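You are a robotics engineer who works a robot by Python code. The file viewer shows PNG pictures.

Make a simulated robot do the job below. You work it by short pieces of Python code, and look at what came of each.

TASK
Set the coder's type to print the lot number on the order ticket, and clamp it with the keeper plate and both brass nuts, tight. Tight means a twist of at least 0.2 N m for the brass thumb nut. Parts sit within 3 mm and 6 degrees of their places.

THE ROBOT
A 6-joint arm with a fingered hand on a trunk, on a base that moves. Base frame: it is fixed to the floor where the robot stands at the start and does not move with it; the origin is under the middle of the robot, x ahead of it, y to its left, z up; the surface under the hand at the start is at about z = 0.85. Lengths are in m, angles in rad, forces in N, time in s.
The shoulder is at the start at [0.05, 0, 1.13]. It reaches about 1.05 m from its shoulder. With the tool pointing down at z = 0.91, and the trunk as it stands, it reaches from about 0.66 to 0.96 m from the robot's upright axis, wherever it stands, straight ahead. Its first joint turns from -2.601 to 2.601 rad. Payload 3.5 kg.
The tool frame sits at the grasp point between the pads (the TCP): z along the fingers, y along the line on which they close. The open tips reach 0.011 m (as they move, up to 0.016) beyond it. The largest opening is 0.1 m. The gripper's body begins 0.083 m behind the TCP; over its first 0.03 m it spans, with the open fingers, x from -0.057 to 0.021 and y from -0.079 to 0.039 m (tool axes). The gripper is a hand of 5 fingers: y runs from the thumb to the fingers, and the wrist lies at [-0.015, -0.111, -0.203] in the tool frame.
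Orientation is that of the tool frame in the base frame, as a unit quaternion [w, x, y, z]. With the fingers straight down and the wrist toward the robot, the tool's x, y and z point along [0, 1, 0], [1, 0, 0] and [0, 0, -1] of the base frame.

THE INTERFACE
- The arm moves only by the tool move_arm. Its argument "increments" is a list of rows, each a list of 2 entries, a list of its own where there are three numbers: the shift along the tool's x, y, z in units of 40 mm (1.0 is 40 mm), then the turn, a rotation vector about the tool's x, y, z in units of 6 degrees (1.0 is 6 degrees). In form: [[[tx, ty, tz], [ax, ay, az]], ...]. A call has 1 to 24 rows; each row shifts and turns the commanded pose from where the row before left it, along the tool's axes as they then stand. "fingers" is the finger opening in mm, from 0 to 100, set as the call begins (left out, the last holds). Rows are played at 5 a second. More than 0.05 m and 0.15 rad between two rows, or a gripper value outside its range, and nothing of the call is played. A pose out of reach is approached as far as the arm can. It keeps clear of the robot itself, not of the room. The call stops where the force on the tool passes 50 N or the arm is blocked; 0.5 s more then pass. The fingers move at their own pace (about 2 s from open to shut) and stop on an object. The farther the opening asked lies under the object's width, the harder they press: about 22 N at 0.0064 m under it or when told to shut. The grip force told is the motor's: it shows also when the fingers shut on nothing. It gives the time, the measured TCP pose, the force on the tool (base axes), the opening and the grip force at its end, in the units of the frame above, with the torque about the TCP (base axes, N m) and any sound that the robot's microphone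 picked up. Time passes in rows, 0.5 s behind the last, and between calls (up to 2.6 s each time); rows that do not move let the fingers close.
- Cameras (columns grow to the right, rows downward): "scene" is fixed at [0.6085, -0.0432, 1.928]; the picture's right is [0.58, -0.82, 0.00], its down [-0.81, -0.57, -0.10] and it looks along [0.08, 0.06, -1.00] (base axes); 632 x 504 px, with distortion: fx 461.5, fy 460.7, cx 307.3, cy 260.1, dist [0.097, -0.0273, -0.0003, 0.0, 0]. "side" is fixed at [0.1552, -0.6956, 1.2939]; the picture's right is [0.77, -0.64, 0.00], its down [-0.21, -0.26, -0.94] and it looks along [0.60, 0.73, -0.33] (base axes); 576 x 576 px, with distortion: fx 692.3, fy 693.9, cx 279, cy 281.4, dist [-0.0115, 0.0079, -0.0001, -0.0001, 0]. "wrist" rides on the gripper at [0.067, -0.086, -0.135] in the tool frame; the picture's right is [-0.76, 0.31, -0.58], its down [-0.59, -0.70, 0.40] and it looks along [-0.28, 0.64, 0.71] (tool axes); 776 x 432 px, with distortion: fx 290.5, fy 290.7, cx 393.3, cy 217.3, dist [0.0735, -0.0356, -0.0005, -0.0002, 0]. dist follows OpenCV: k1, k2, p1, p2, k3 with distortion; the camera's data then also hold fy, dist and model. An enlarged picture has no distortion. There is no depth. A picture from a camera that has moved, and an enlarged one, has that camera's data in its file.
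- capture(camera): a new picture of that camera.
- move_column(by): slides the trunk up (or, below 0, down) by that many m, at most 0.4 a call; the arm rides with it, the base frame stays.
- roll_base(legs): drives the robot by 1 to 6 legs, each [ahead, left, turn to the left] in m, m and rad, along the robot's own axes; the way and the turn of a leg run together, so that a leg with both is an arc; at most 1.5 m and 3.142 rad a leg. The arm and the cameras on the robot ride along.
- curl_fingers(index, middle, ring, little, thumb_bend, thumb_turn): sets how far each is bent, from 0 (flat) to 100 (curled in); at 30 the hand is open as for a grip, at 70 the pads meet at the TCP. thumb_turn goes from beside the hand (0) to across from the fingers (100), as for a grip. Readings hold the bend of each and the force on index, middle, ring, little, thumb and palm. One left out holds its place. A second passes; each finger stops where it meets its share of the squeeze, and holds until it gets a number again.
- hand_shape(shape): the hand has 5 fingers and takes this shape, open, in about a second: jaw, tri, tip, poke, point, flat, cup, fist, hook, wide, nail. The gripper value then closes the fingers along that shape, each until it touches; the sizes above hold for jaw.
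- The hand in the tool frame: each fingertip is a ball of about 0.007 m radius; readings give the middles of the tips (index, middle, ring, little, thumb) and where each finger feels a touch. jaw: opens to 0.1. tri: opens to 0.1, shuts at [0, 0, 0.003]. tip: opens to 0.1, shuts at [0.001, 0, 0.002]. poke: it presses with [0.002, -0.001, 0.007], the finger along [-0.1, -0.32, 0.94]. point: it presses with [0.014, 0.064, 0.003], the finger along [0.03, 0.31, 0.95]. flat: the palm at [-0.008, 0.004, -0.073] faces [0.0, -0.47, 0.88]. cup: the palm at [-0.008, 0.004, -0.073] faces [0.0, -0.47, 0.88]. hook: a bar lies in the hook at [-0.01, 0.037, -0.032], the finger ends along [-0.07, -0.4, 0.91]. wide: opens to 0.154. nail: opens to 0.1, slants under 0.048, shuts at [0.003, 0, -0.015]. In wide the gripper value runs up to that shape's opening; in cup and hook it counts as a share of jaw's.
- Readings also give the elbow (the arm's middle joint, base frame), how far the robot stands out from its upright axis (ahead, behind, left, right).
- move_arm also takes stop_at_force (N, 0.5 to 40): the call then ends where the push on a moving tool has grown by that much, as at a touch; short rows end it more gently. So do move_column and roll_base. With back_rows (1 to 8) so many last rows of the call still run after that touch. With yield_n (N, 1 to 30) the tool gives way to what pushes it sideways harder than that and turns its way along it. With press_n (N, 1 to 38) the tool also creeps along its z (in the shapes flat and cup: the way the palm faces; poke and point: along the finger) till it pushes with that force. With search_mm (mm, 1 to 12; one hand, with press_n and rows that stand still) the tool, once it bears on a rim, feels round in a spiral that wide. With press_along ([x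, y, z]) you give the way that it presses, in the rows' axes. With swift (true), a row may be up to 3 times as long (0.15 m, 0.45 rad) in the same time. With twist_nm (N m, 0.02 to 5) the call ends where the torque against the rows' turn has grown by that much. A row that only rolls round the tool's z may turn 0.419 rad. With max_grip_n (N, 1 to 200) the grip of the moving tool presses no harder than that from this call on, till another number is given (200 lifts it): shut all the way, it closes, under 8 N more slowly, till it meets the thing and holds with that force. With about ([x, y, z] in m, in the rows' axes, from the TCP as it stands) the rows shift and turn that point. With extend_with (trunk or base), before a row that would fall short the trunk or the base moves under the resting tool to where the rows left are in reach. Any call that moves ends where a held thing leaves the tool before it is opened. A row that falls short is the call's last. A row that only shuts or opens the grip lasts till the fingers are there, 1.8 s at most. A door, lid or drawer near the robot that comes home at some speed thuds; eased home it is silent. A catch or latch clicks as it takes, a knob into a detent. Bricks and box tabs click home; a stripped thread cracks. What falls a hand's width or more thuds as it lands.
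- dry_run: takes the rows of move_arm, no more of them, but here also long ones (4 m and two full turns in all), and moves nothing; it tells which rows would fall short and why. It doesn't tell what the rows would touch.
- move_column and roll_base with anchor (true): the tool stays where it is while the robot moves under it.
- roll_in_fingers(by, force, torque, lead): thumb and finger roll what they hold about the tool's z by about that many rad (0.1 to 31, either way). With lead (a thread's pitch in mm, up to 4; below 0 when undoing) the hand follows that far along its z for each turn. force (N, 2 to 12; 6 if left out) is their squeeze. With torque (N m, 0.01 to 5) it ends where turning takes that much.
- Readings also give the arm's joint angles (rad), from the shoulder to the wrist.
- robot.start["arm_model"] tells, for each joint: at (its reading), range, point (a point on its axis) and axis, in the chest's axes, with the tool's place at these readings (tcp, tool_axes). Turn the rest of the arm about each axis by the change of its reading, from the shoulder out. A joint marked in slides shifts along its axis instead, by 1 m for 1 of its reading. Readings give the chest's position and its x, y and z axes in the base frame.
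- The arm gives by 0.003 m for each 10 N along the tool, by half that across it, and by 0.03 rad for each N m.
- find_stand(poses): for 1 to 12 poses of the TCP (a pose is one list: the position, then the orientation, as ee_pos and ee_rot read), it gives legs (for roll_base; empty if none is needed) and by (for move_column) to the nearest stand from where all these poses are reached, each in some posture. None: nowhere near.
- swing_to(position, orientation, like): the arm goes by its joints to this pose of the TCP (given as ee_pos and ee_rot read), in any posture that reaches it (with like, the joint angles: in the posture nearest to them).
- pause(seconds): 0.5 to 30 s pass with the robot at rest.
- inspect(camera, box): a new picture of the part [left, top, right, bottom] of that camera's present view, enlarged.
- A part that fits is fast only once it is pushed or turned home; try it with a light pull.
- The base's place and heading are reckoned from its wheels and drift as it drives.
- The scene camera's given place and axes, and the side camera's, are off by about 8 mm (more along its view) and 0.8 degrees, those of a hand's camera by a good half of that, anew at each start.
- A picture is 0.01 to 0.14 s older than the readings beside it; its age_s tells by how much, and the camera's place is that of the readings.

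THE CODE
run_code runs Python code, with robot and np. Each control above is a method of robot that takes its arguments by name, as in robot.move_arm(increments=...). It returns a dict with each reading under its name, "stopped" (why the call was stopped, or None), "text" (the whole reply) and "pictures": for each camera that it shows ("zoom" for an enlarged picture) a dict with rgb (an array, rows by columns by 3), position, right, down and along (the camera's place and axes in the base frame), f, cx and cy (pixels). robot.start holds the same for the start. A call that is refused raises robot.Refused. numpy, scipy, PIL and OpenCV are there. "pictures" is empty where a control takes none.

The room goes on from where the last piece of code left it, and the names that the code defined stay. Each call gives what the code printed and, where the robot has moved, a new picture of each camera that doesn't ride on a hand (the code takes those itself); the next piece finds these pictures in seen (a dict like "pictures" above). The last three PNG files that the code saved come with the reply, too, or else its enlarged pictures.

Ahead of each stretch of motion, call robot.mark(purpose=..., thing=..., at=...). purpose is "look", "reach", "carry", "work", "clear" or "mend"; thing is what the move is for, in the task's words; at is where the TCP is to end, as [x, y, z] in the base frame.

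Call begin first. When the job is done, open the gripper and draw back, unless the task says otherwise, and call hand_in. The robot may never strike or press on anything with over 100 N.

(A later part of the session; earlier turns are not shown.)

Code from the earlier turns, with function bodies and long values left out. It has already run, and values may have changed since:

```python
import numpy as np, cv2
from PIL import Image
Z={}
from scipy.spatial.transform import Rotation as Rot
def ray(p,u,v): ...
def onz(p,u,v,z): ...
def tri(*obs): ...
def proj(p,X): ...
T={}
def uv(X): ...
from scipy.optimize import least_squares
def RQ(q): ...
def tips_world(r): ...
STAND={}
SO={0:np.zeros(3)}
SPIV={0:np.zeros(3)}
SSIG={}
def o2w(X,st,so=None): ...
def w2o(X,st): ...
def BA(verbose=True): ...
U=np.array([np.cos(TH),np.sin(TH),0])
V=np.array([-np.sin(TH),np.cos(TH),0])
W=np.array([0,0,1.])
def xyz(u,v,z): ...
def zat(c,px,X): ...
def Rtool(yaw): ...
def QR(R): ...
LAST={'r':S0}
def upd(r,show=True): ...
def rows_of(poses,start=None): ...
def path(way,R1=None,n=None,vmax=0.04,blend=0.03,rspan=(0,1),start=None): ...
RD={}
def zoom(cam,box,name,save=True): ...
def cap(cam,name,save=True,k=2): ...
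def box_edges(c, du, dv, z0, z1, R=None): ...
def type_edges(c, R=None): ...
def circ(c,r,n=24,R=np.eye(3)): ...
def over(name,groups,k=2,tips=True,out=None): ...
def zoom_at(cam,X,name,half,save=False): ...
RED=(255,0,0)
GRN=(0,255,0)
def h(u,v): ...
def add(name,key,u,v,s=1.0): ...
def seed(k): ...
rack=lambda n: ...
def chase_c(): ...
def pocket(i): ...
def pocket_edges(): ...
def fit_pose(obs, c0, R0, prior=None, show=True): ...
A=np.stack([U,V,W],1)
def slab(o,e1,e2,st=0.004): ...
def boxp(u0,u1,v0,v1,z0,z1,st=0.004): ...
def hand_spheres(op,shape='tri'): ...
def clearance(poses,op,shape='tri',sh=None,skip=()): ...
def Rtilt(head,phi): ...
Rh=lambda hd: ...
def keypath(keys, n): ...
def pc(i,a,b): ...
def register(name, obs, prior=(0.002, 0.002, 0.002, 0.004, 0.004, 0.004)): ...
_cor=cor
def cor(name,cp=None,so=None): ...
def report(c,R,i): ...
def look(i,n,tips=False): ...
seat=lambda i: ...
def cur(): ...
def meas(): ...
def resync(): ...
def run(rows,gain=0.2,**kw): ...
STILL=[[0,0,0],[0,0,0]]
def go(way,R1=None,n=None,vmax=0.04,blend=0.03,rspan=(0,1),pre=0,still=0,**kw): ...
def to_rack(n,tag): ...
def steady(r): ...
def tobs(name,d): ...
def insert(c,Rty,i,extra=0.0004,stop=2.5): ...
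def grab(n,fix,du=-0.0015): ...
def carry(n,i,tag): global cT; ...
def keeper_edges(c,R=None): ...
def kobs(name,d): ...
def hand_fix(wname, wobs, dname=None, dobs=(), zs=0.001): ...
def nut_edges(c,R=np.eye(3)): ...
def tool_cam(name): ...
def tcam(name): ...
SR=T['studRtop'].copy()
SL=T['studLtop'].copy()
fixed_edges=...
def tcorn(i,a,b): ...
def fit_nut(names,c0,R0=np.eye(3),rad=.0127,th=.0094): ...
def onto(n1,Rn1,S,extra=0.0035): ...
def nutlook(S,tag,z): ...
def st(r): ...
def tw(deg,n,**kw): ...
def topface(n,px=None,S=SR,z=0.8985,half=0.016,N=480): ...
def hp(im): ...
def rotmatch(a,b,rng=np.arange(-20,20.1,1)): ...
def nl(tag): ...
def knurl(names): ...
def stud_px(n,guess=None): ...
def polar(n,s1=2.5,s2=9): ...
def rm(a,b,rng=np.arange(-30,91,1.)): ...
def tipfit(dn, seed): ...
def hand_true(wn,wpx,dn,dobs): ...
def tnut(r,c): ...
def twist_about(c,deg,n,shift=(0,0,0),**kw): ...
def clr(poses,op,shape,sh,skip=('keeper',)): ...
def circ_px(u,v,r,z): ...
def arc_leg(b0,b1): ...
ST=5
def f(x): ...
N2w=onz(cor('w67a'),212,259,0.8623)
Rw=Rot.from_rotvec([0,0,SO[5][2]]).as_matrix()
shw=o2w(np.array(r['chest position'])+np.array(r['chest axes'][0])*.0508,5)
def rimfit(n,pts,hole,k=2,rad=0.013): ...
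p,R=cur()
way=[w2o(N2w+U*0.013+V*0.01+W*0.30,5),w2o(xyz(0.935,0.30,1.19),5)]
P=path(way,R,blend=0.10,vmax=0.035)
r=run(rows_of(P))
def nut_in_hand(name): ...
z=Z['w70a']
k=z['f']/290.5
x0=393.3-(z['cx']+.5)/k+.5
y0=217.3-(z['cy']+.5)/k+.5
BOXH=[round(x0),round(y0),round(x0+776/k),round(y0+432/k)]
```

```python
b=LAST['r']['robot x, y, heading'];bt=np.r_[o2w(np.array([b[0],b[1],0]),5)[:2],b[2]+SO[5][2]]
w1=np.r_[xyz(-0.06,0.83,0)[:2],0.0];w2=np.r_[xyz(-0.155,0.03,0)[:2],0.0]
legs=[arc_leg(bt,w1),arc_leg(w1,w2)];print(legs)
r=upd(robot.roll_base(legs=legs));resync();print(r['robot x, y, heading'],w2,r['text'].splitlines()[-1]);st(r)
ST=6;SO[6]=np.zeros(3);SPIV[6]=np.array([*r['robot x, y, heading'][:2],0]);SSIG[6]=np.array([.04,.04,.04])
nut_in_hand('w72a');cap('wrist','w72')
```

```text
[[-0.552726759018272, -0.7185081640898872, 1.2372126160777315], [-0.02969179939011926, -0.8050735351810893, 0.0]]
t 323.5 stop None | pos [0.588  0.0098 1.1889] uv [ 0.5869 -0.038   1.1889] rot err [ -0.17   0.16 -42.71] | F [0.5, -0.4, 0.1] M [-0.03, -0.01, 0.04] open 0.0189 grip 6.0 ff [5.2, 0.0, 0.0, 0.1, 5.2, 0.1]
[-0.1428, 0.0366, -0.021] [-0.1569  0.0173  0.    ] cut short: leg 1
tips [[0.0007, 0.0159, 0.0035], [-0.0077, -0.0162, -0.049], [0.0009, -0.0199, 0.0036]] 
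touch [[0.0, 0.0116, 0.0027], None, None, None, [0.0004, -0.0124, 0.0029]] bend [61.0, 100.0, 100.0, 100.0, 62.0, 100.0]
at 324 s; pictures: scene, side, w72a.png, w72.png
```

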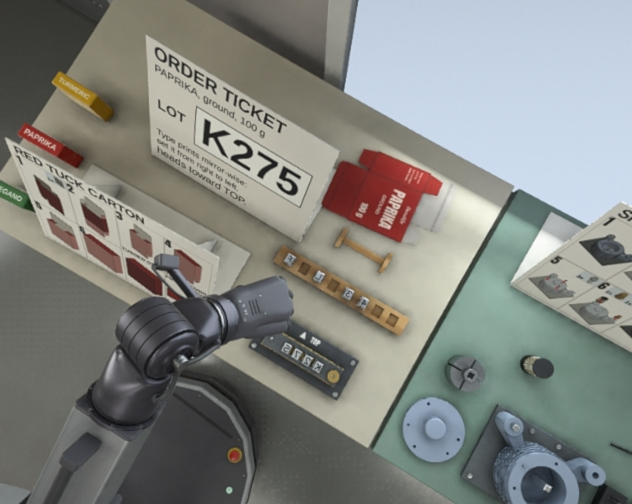

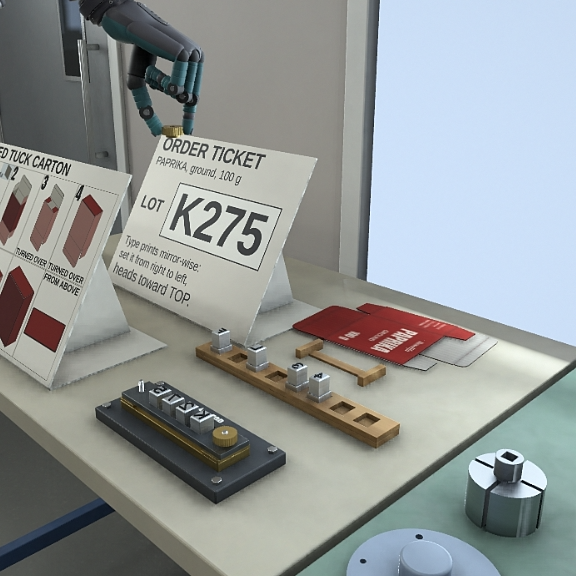

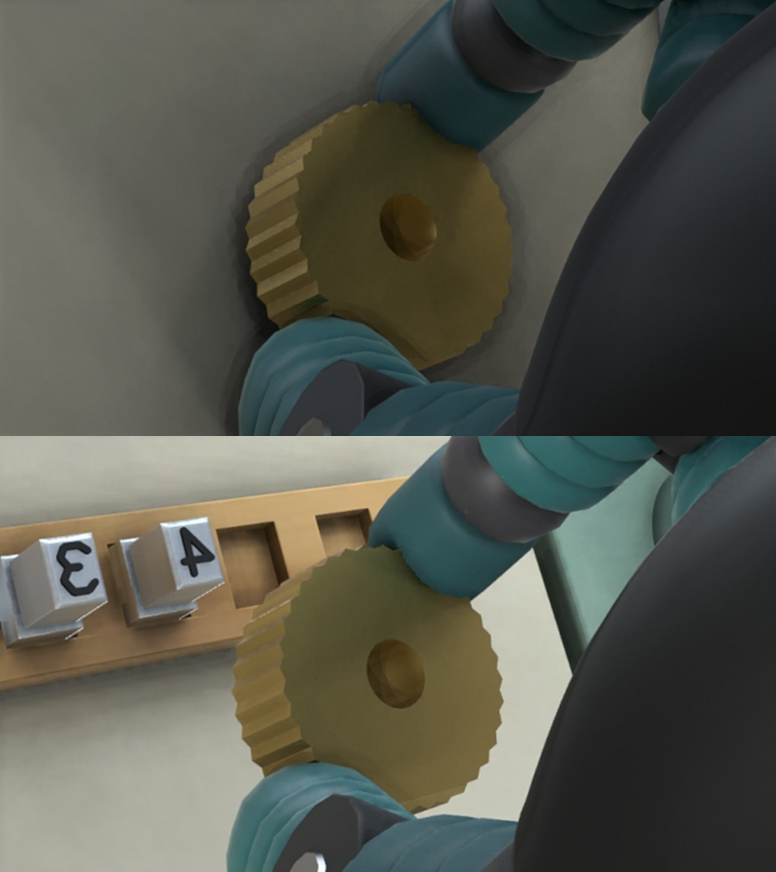

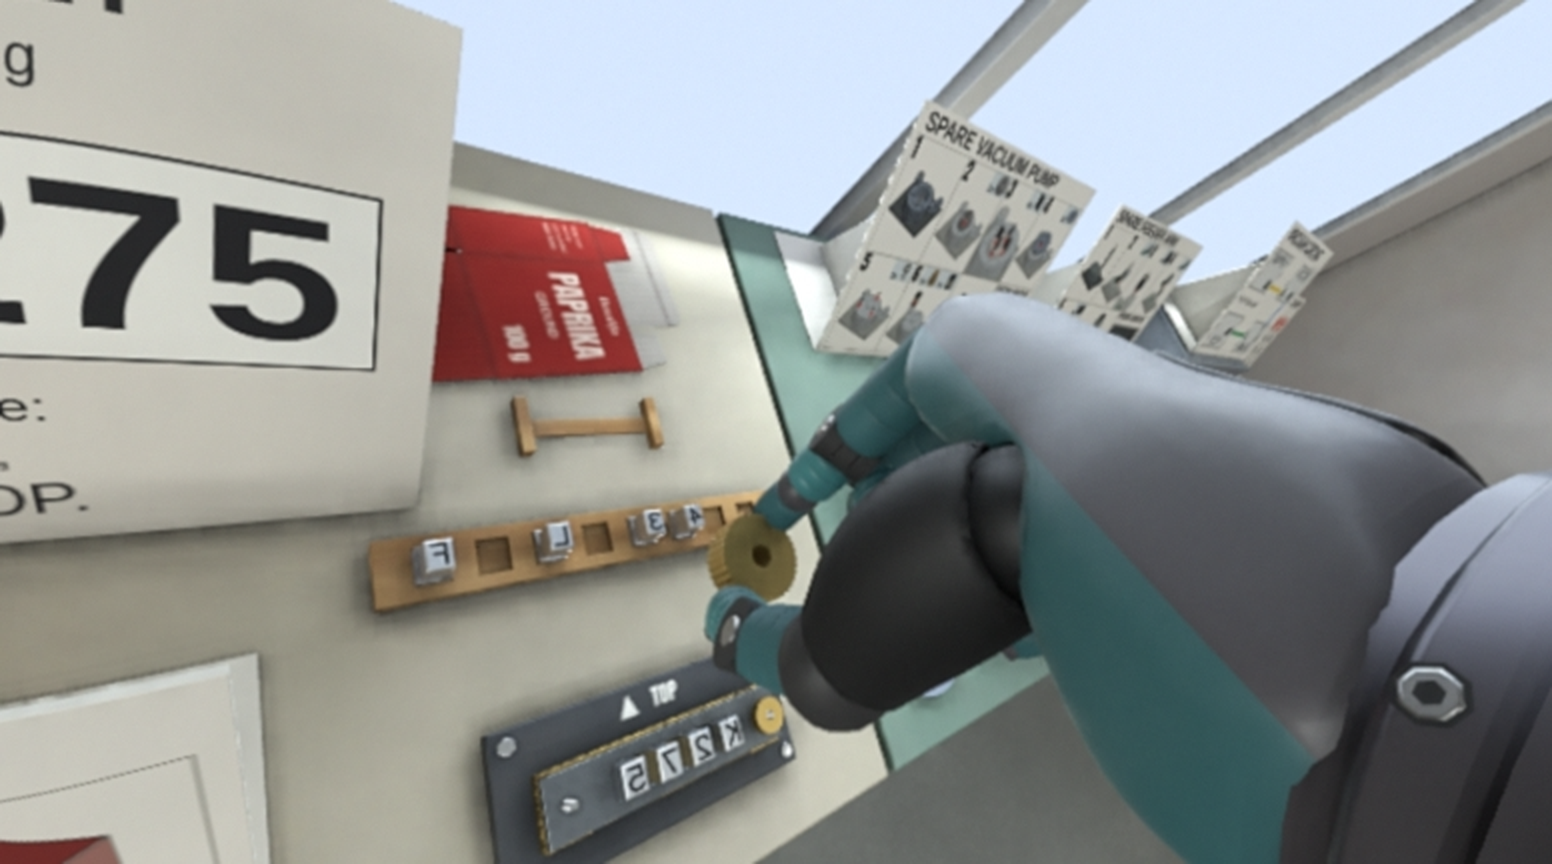

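```python
zoom('wrist',[255,335,405,419],'w72b');zoom('side',[125,83,221,179],'d72a')
```

```text
at 324 s; pictures: w72b.png, d72a.png
```

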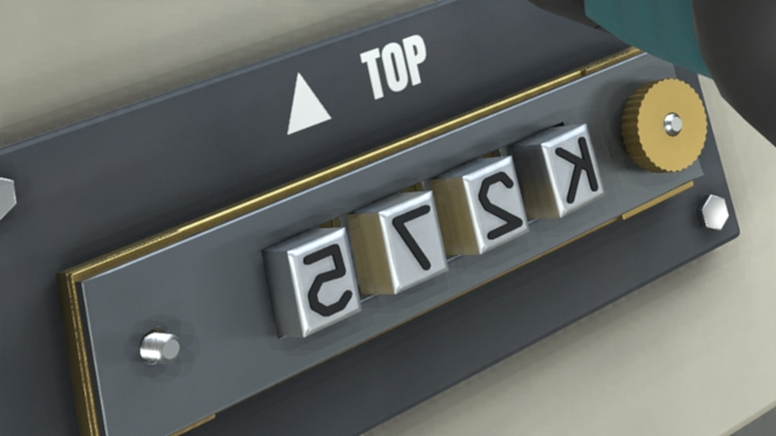

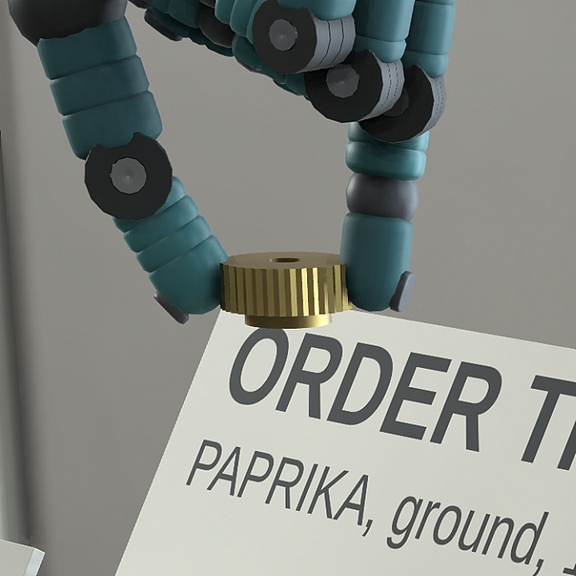

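```python
r=LAST['r'];p,R=meas()
cn=onz(tcam('w72a'),396,674-436,-0.001);print('nut in tool',(1000*cn).round(2))
def f(x):
    so=dict(SO);so[6]=x;c=_cor('w72b',None,so)
    e=[(proj(c,SL)[0]-[171,349])/3,(proj(c,SR)[0]-[676,125])/3,(proj(cor('d72a'),o2w(p+R@cn,6,x))[0]-[284,260])/8]
    e+=[(proj(_cor('w72',None,so),xyz(1.084,-0.371,0.8515))[0]-np.array(h(712,211)))/3]
    return np.r_[np.concatenate(e),x/SSIG[6]]
s=least_squares(f,np.zeros(3),x_scale=.001);print(s.x,s.fun.round(1));SO[6]=s.x
print('base',uv(o2w(SPIV[6],6)),'TCP',uv(o2w(p,6)))
RL=Rtilt(-np.degrees(SO[6][2]),0);Rw=Rot.from_rotvec([0,0,SO[6][2]]).as_matrix()
shw=o2w(np.array(r['chest position'])+np.array(r['chest axes'][0])*.0508,6)
hov=w2o(SL+W*0.021,6)-RL@np.array([cn[0],cn[1],0])
way=[w2o(SL+W*0.20-V*0.015+U*0.01,6),hov]
P=path(way,RL,blend=0.10,vmax=0.035,rspan=(0,.7))
print(len(P),clr([(o2w(p,6),Rw@R) for p,R in P],0.026,'tip',shw))
print(robot.dry_run(increments=rows_of(P+[(hov-W*0.023,RL)]))['text'])
for hd in(-30,45): print(hd,clr([(SL,Rtilt(hd,0))],0.04,'tri',shw))
```

```text
nut in tool [ 0.85 -1.61 -1.  ]
[-0.008  -0.0028  0.0042] [-0.2  0.5  0.2 -0.2 -0.7  0.   0.7 -1.4 -0.2 -0.1  0.1]
base [-0.1475  0.0459  0.    ] TCP [ 0.579  -0.0371  1.1889]
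14 ({'chase': (0.028, 13, [0.0, -0.021, 0.004]), 'studs': (0.015, 13, [0.0, -0.021, 0.004])}, 0.499)
every row is in reach
fingertips at the last pose, as now bent (base frame): [[0.525, -0.021, 0.896], [0.494, -0.032, 0.948], [0.492, -0.047, 0.955], [0.495, -0.056, 0.962], [0.49, -0.023, 0.896]]
-30 ({'chase': (0.007, 0, [0.0, -0.028, 0.004]), 'studs': (0.015, 0, [0.0, -0.028, 0.004])}, 0.494)
45 ({'chase': (0.007, 0, [0.0, -0.028, 0.004]), 'studs': (0.015, 0, [0.0, -0.028, 0.004])}, 0.561)
at 324 s; pictures: scene, side
```

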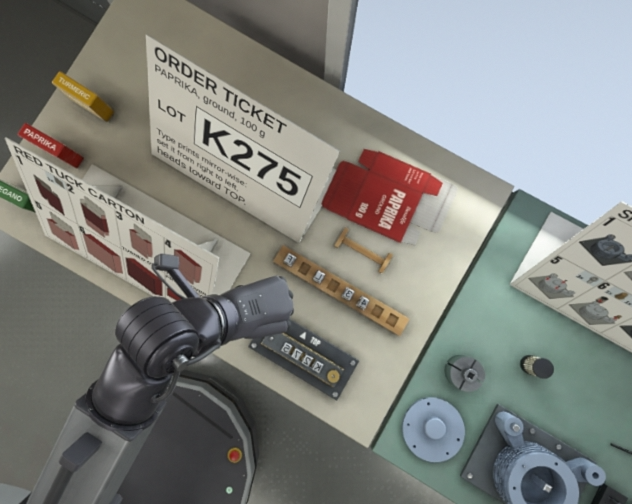

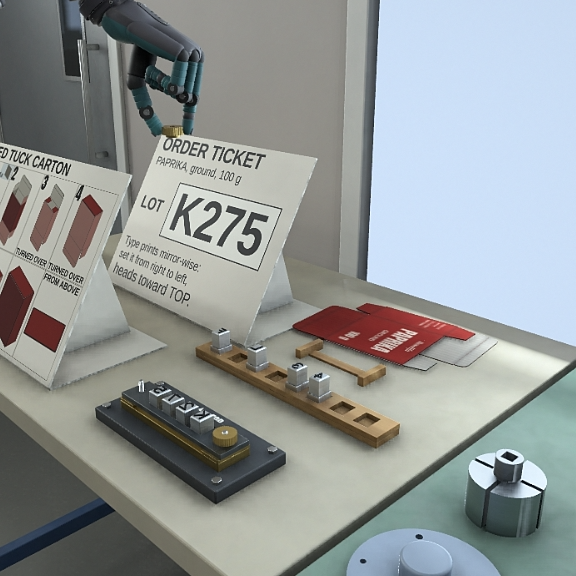

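```python
robot.mark(purpose='carry',thing='second brass thumb nut',at=list(map(float,hov-W*0.018)))
r=run(rows_of(P));st(r)
nutlook(SL,73,0.022)
```

```text
t 326.7 stop None | pos [ 0.5096 -0.0217  0.9208] uv [ 0.5062 -0.063   0.9208] rot err [ 0.02 -0.49 -0.53] | F [-0.2, 0.2, -0.5] M [0.05, -0.01, 0.0] open 0.0187 grip 6.2 ff [5.2, 0.1, 0.1, 0.0, 5.2, 0.0]
  reading - estimate mm [ 1.6  0.8 -0.7]
tips [[0.0007, 0.0159, 0.0035], [-0.0077, -0.0162, -0.049], [0.0005, -0.0197, 0.0028]] 
touch [[0.001, 0.0121, 0.0031], None, None, None, [0.0004, -0.0123, 0.0028]] bend [61.0, 100.0, 100.0, 100.0, 62.0, 100.0]
at 327 s; pictures: scene, side, w73a_o.png, d73a_o.png
```

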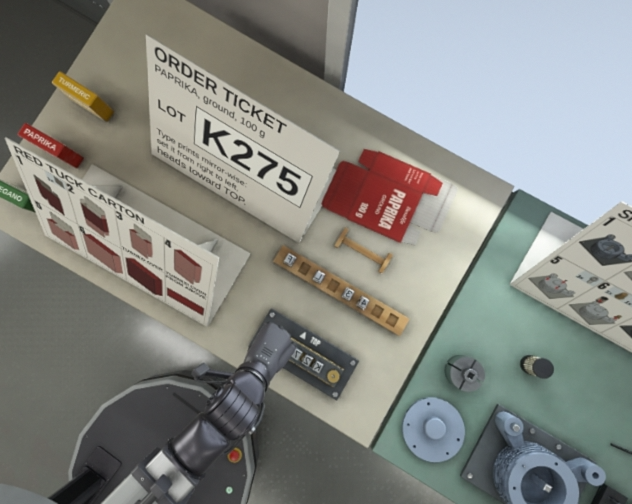

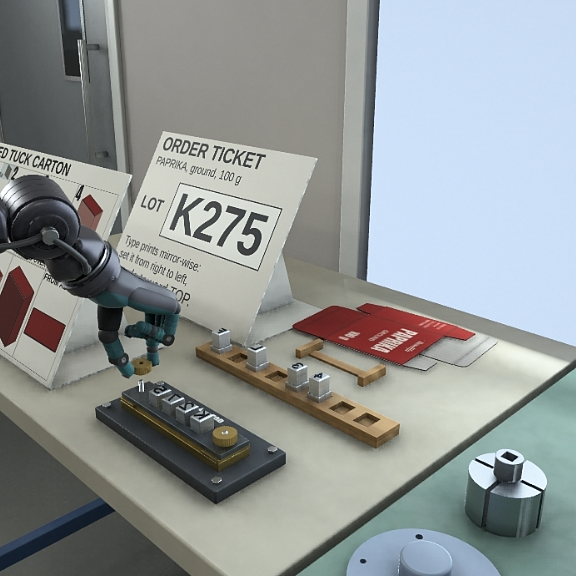

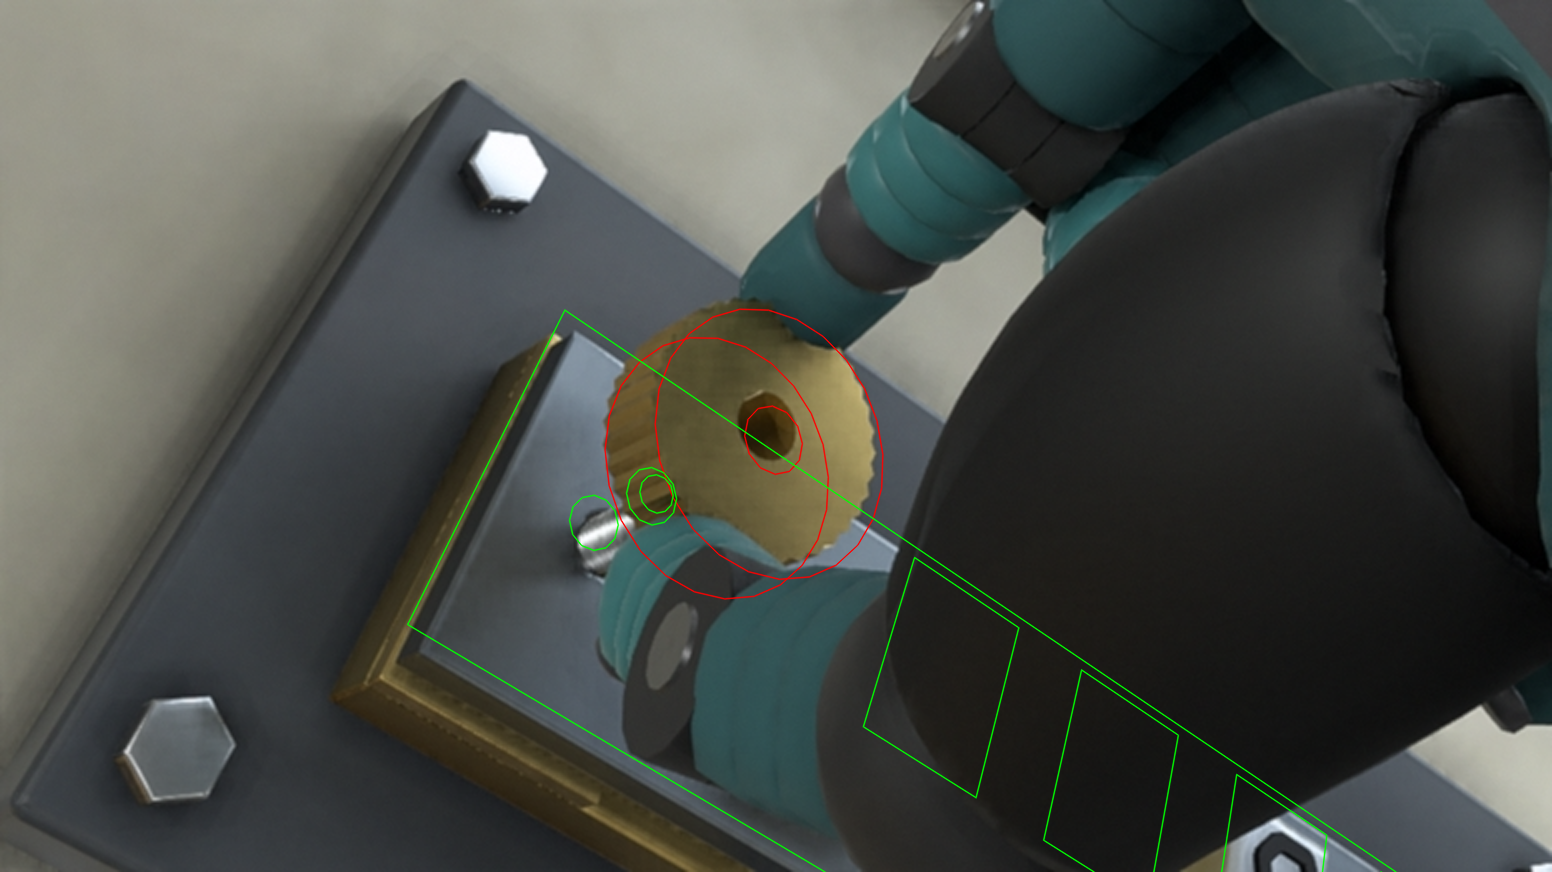

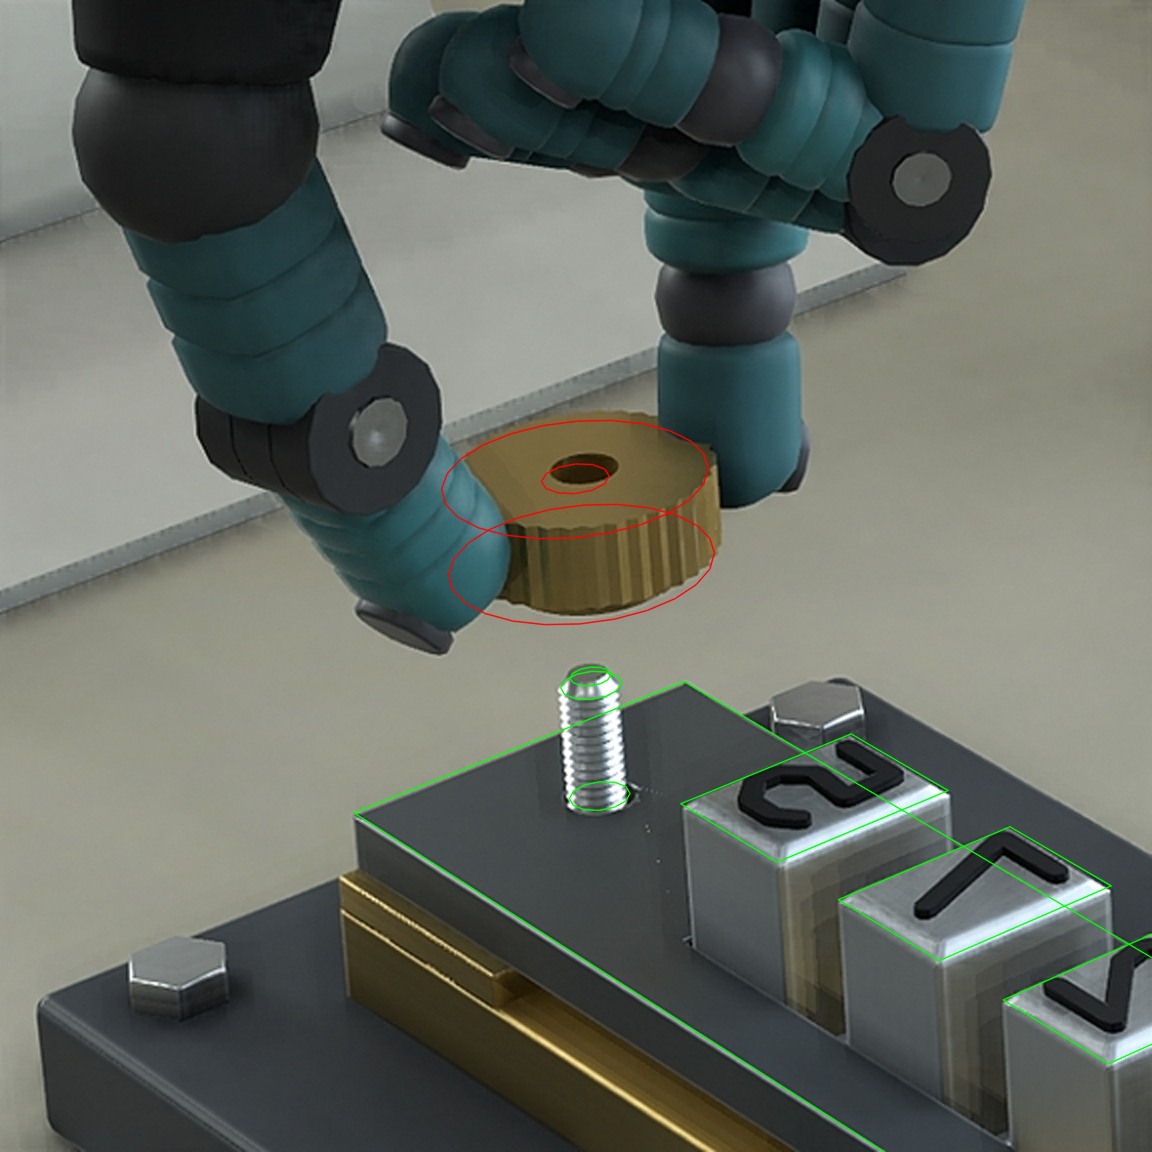

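```python
E=fixed_edges();pts=np.array([a for a,b in E]);q=proj(cor('w73a'),pts)*2+.5
cA=pts[np.argmin(np.linalg.norm(q-[565,310],axis=1))];cB=pts[np.argmin(np.linalg.norm(q-[408,625],axis=1))];print(uv(cA),uv(cB))
print({k:uv(v) for k,v in T.items()})
# the two left bolt heads, from the side and scene pictures
zoom_at('scene',SL-W*0.03,'s73a',40,save=False)
over('s73a',[(E,GRN)],tips=False)
register('w73a',[(cA,*h(577,332)),(cB,*h(417,651))],prior=(.004,.004,.001,.004,.004,.004))
n1,e=tri((cor('w73a'),*h(767,426)),(cor('d73a'),*h(584,468)));print(1000*A.T@(n1-SL),e)
n1f,Rn1=fit_nut(['w73a','d73a'],n1);print(1000*A.T@(n1f-SL))
g2=[(nut_edges(n1f,Rn1),RED),(E,GRN)];over('w73a',g2,tips=False);over('d73a',g2,tips=False)
```

```text
[ 0.5149 -0.0486  0.8873] [ 0.4754 -0.0486  0.8873]
{'boltFL': array([ 0.5389, -0.0364,  0.8708]), 'boltNL': array([ 0.4613, -0.0362,  0.8708]), 'boltFR': array([ 0.5387, -0.244 ,  0.8708]), 'boltNR': array([ 0.4609, -0.244 ,  0.8708]), 'studLtop': array([ 0.4955, -0.0625,  0.9005]), 'studRtop': array([ 0.4954, -0.218 ,  0.9005]), 'brassNL': array([ 0.4731, -0.049 ,  0.8801]), 'brassNR': array([ 0.4736, -0.2321,  0.8802]), 'brassFR': array([ 0.5168, -0.2318,  0.8802]), 'pockNL': array([ 0.4829, -0.0911,  0.8771]), 'pockFL': array([ 0.5077, -0.0909,  0.8771]), 'pockNR': array([ 0.4823, -0.19  ,  0.8771]), 'pockFR': array([ 0.507 , -0.1897,  0.8771]), 'K': array([ 0.6647, -0.0459,  0.8945]), '2': array([ 0.6644, -0.1217,  0.8945]), '5': array([ 0.6645, -0.2349,  0.8945]), '7': array([ 0.665 , -0.2729,  0.8945]), 'rackFR': array([ 0.6861, -0.3046,  0.8659]), 'rackNR': array([ 0.6427, -0.3049,  0.8659]), 'kholeL': array([ 0.7695, -0.0624,  0.8706]), 'kholeR': array([ 0.7692, -0.2183,  0.8706]), 'kNL': array([ 0.7499, -0.0489,  0.8706]), 'kNR': array([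 0.7497, -0.2324,  0.8706]), 'kFR': array([ 0.7888, -0.2324,  0.8706]), 'kFL': array([ 0.789 , -0.0493,  0.8706]), 'nut1': array([ 0.8678, -0.3157,  0.8623]), 'tickTL': array([0.8661, 0.3915, 1.1156]), 'tickTR': array([ 0.8592, -0.0069,  1.1156]), 'tickBL': array([0.7229, 0.3936, 0.8471]), 'Ka': array([ 0.6711, -0.0419,  0.8957]), 'Kb': array([ 0.658 , -0.0412,  0.8958]), 'Kc': array([ 0.6711, -0.05  ,  0.8957]), 'Kd': array([ 0.6582, -0.0497,  0.8957]), 'Fa': array([ 0.6711, -0.0034,  0.8958]), 'Fb': array([ 0.6583, -0.0115,  0.8957])}
w73a fix [ 0.0016  0.0023 -0.0004 -0.0001  0.001   0.0018] res [-0.8  0.   0.7 -0. ]
[ 3.0557  3.043  20.9899] [0.0, 0.0]
122 pts, median res 0.54 axis (u,v) deg [-0.6  0.2]
[ 3.0359  3.0396 21.0396]
at 327 s; pictures: s73a_o.png, w73a_o.png, d73a_o.png
```

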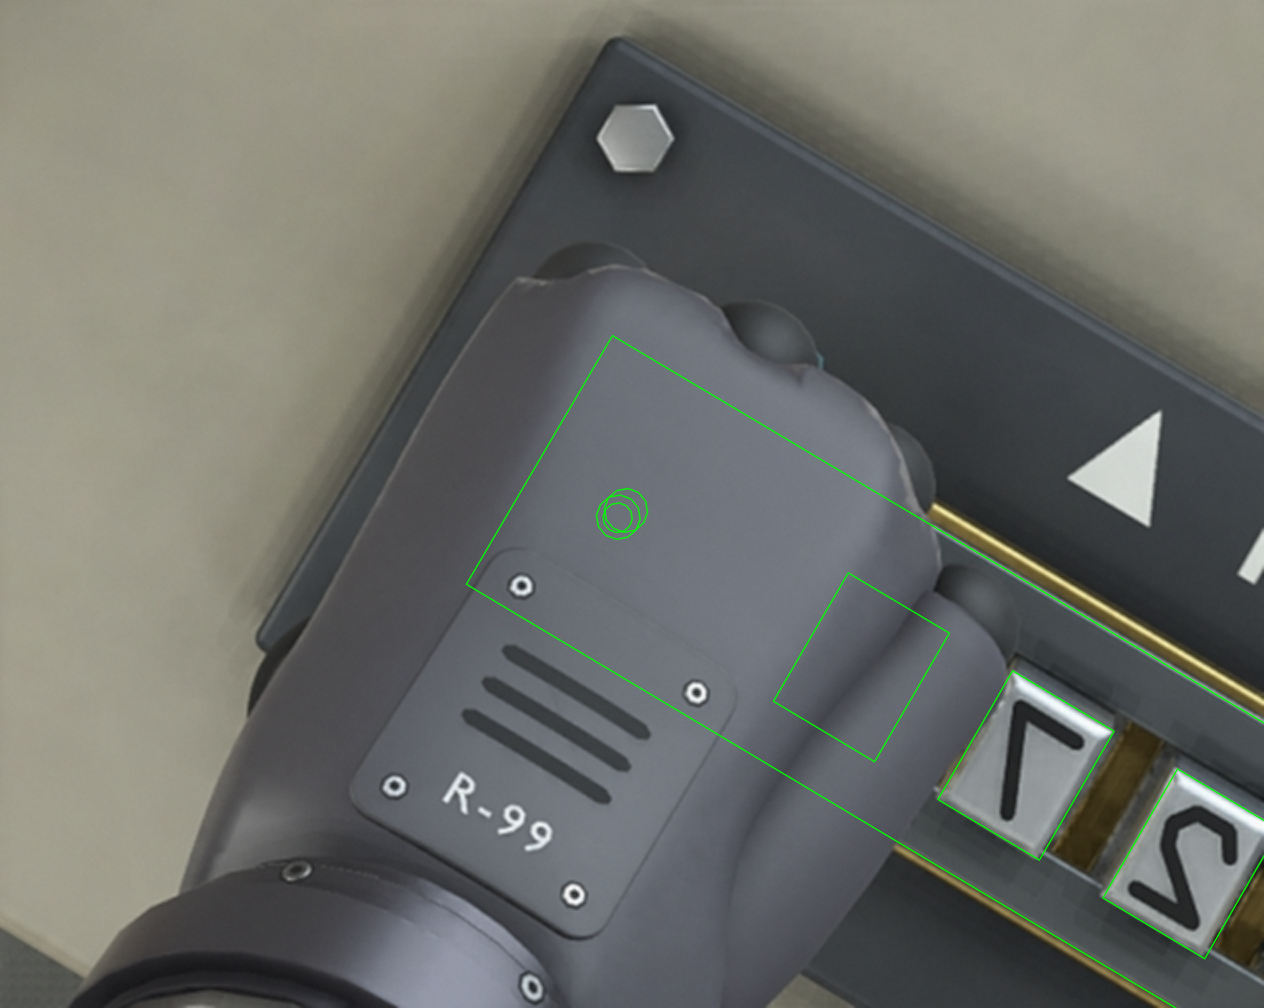

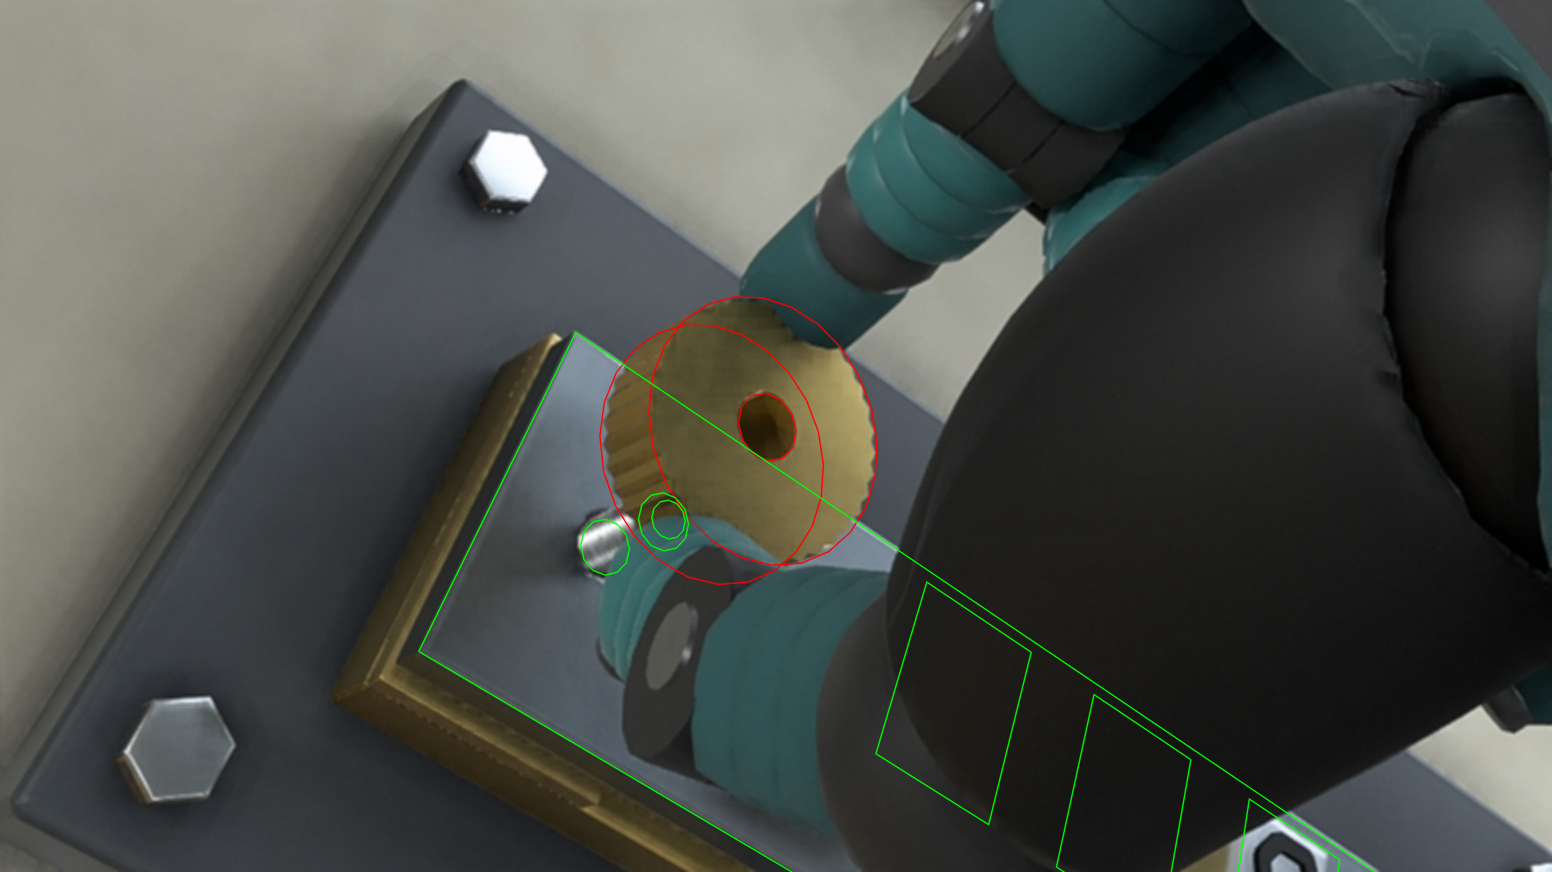

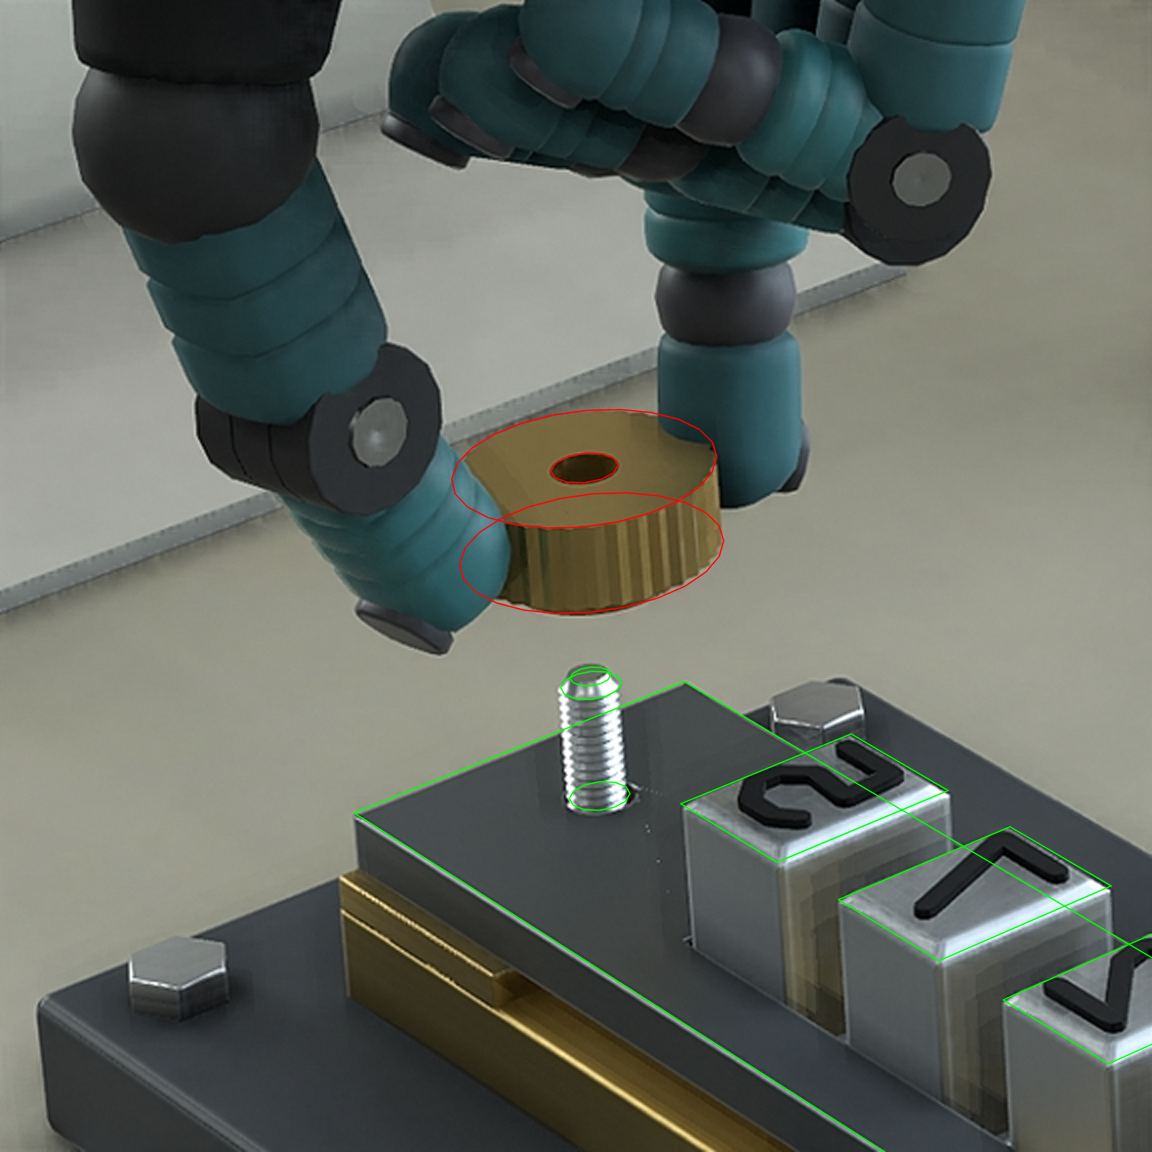

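```python
r=onto(n1f,Rn1,SL,extra=0.0105)
nutlook(SL,74,0.002)
```

```text
t 328.6 stop None | pos [ 0.5064 -0.0247  0.9017] uv [ 0.5027 -0.0658  0.9017] rot err [ 0.23  0.25 -0.2 ] | F [0.4, 0.0, -0.3] M [0.0, 0.03, -0.03] open 0.0188 grip 5.6 ff [5.3, 0.0, 0.0, 0.0, 5.4, 0.1]
  reading - estimate mm [1.  0.9 0.4]
down 0.0191 gap 0.0095 [[0.0, 0.0125, 0.0031], None, None, None, [0.0007, -0.0135, 0.0031]]
at 329 s; pictures: scene, side, w74a_o.png, d74a_o.png
```

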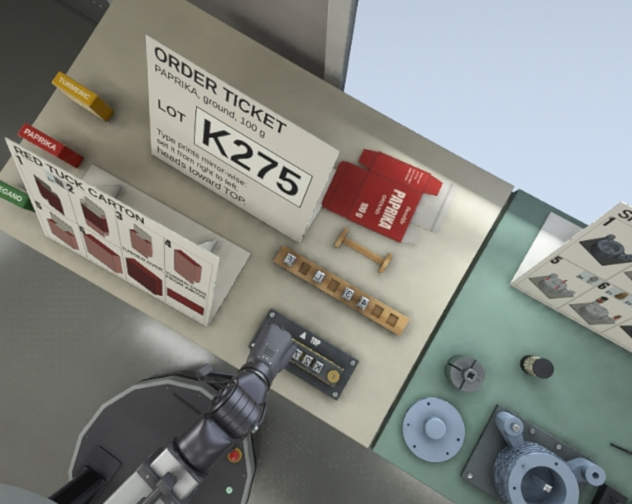

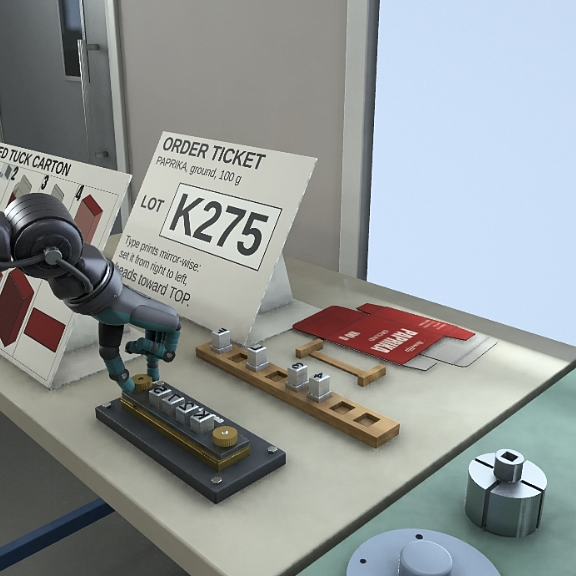

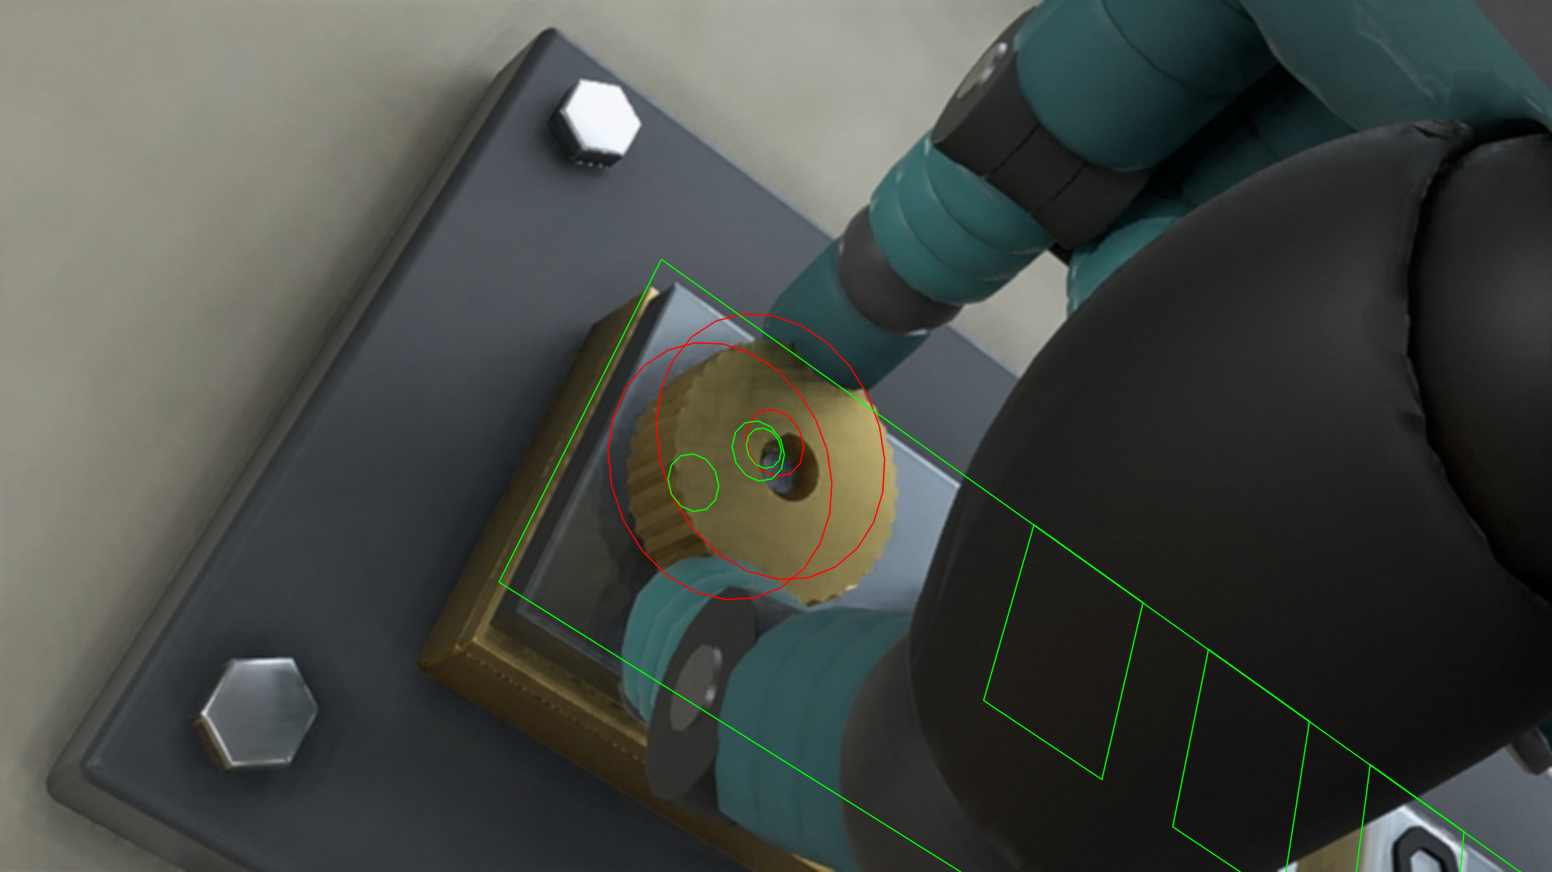

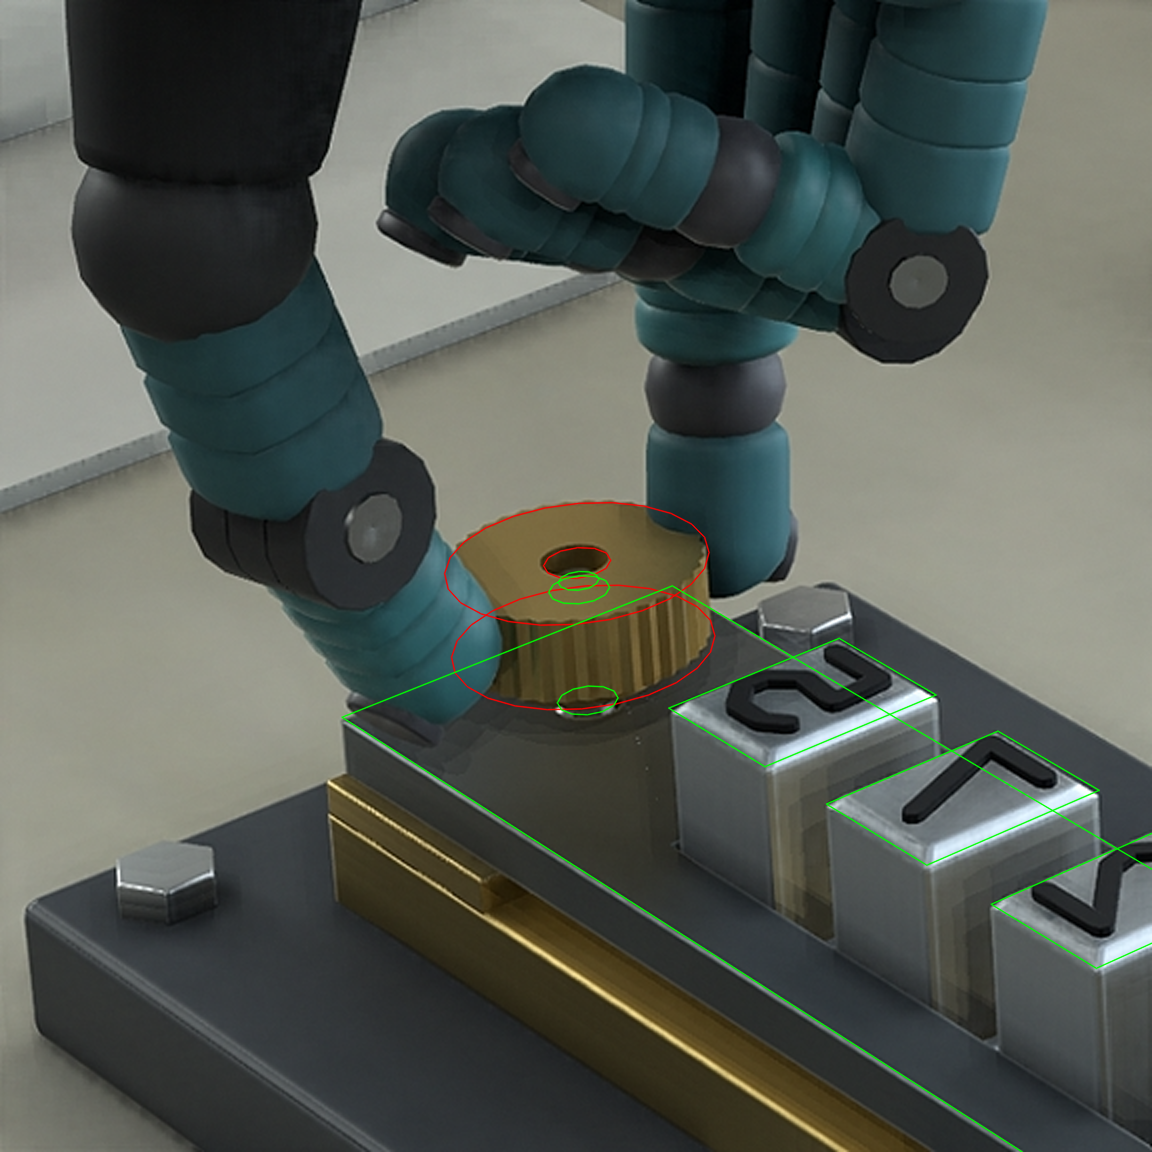

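```python
robot.mark(purpose='work',thing='second brass thumb nut',at=list(map(float,cur()[0]-W*0.003)))
r=upd(robot.roll_in_fingers(by=21,force=7,lead=1.0));resync();print(r['text'].splitlines()[-2:]);st(r)
nutlook(SL,75,-0.002)
```

```text
t 399.6 stop None | pos [ 0.503  -0.0285  0.8995] uv [ 0.499  -0.0693  0.8995] rot err [  0.08   0.26 -67.12] | F [-1.2, 1.4, 0.0] M [0.0, 0.03, 0.01] open 0.0301 grip 0.1 ff [1.6, 0.0, 0.1, 0.0, 0.0, 0.1]
['fingers rolled: 20.996', 'strokes: 28']
tips [[0.0003, 0.0219, 0.0038], [-0.0088, -0.0115, -0.0327], [0.0002, -0.0232, 0.0018]] 
touch [[-0.0039, 0.0294, 0.0017], None, None, None, None] bend [56.0, 91.0, 94.0, 96.0, 56.0, 100.0]
at 400 s; pictures: scene, side, w75a_o.png, d75a_o.png
```

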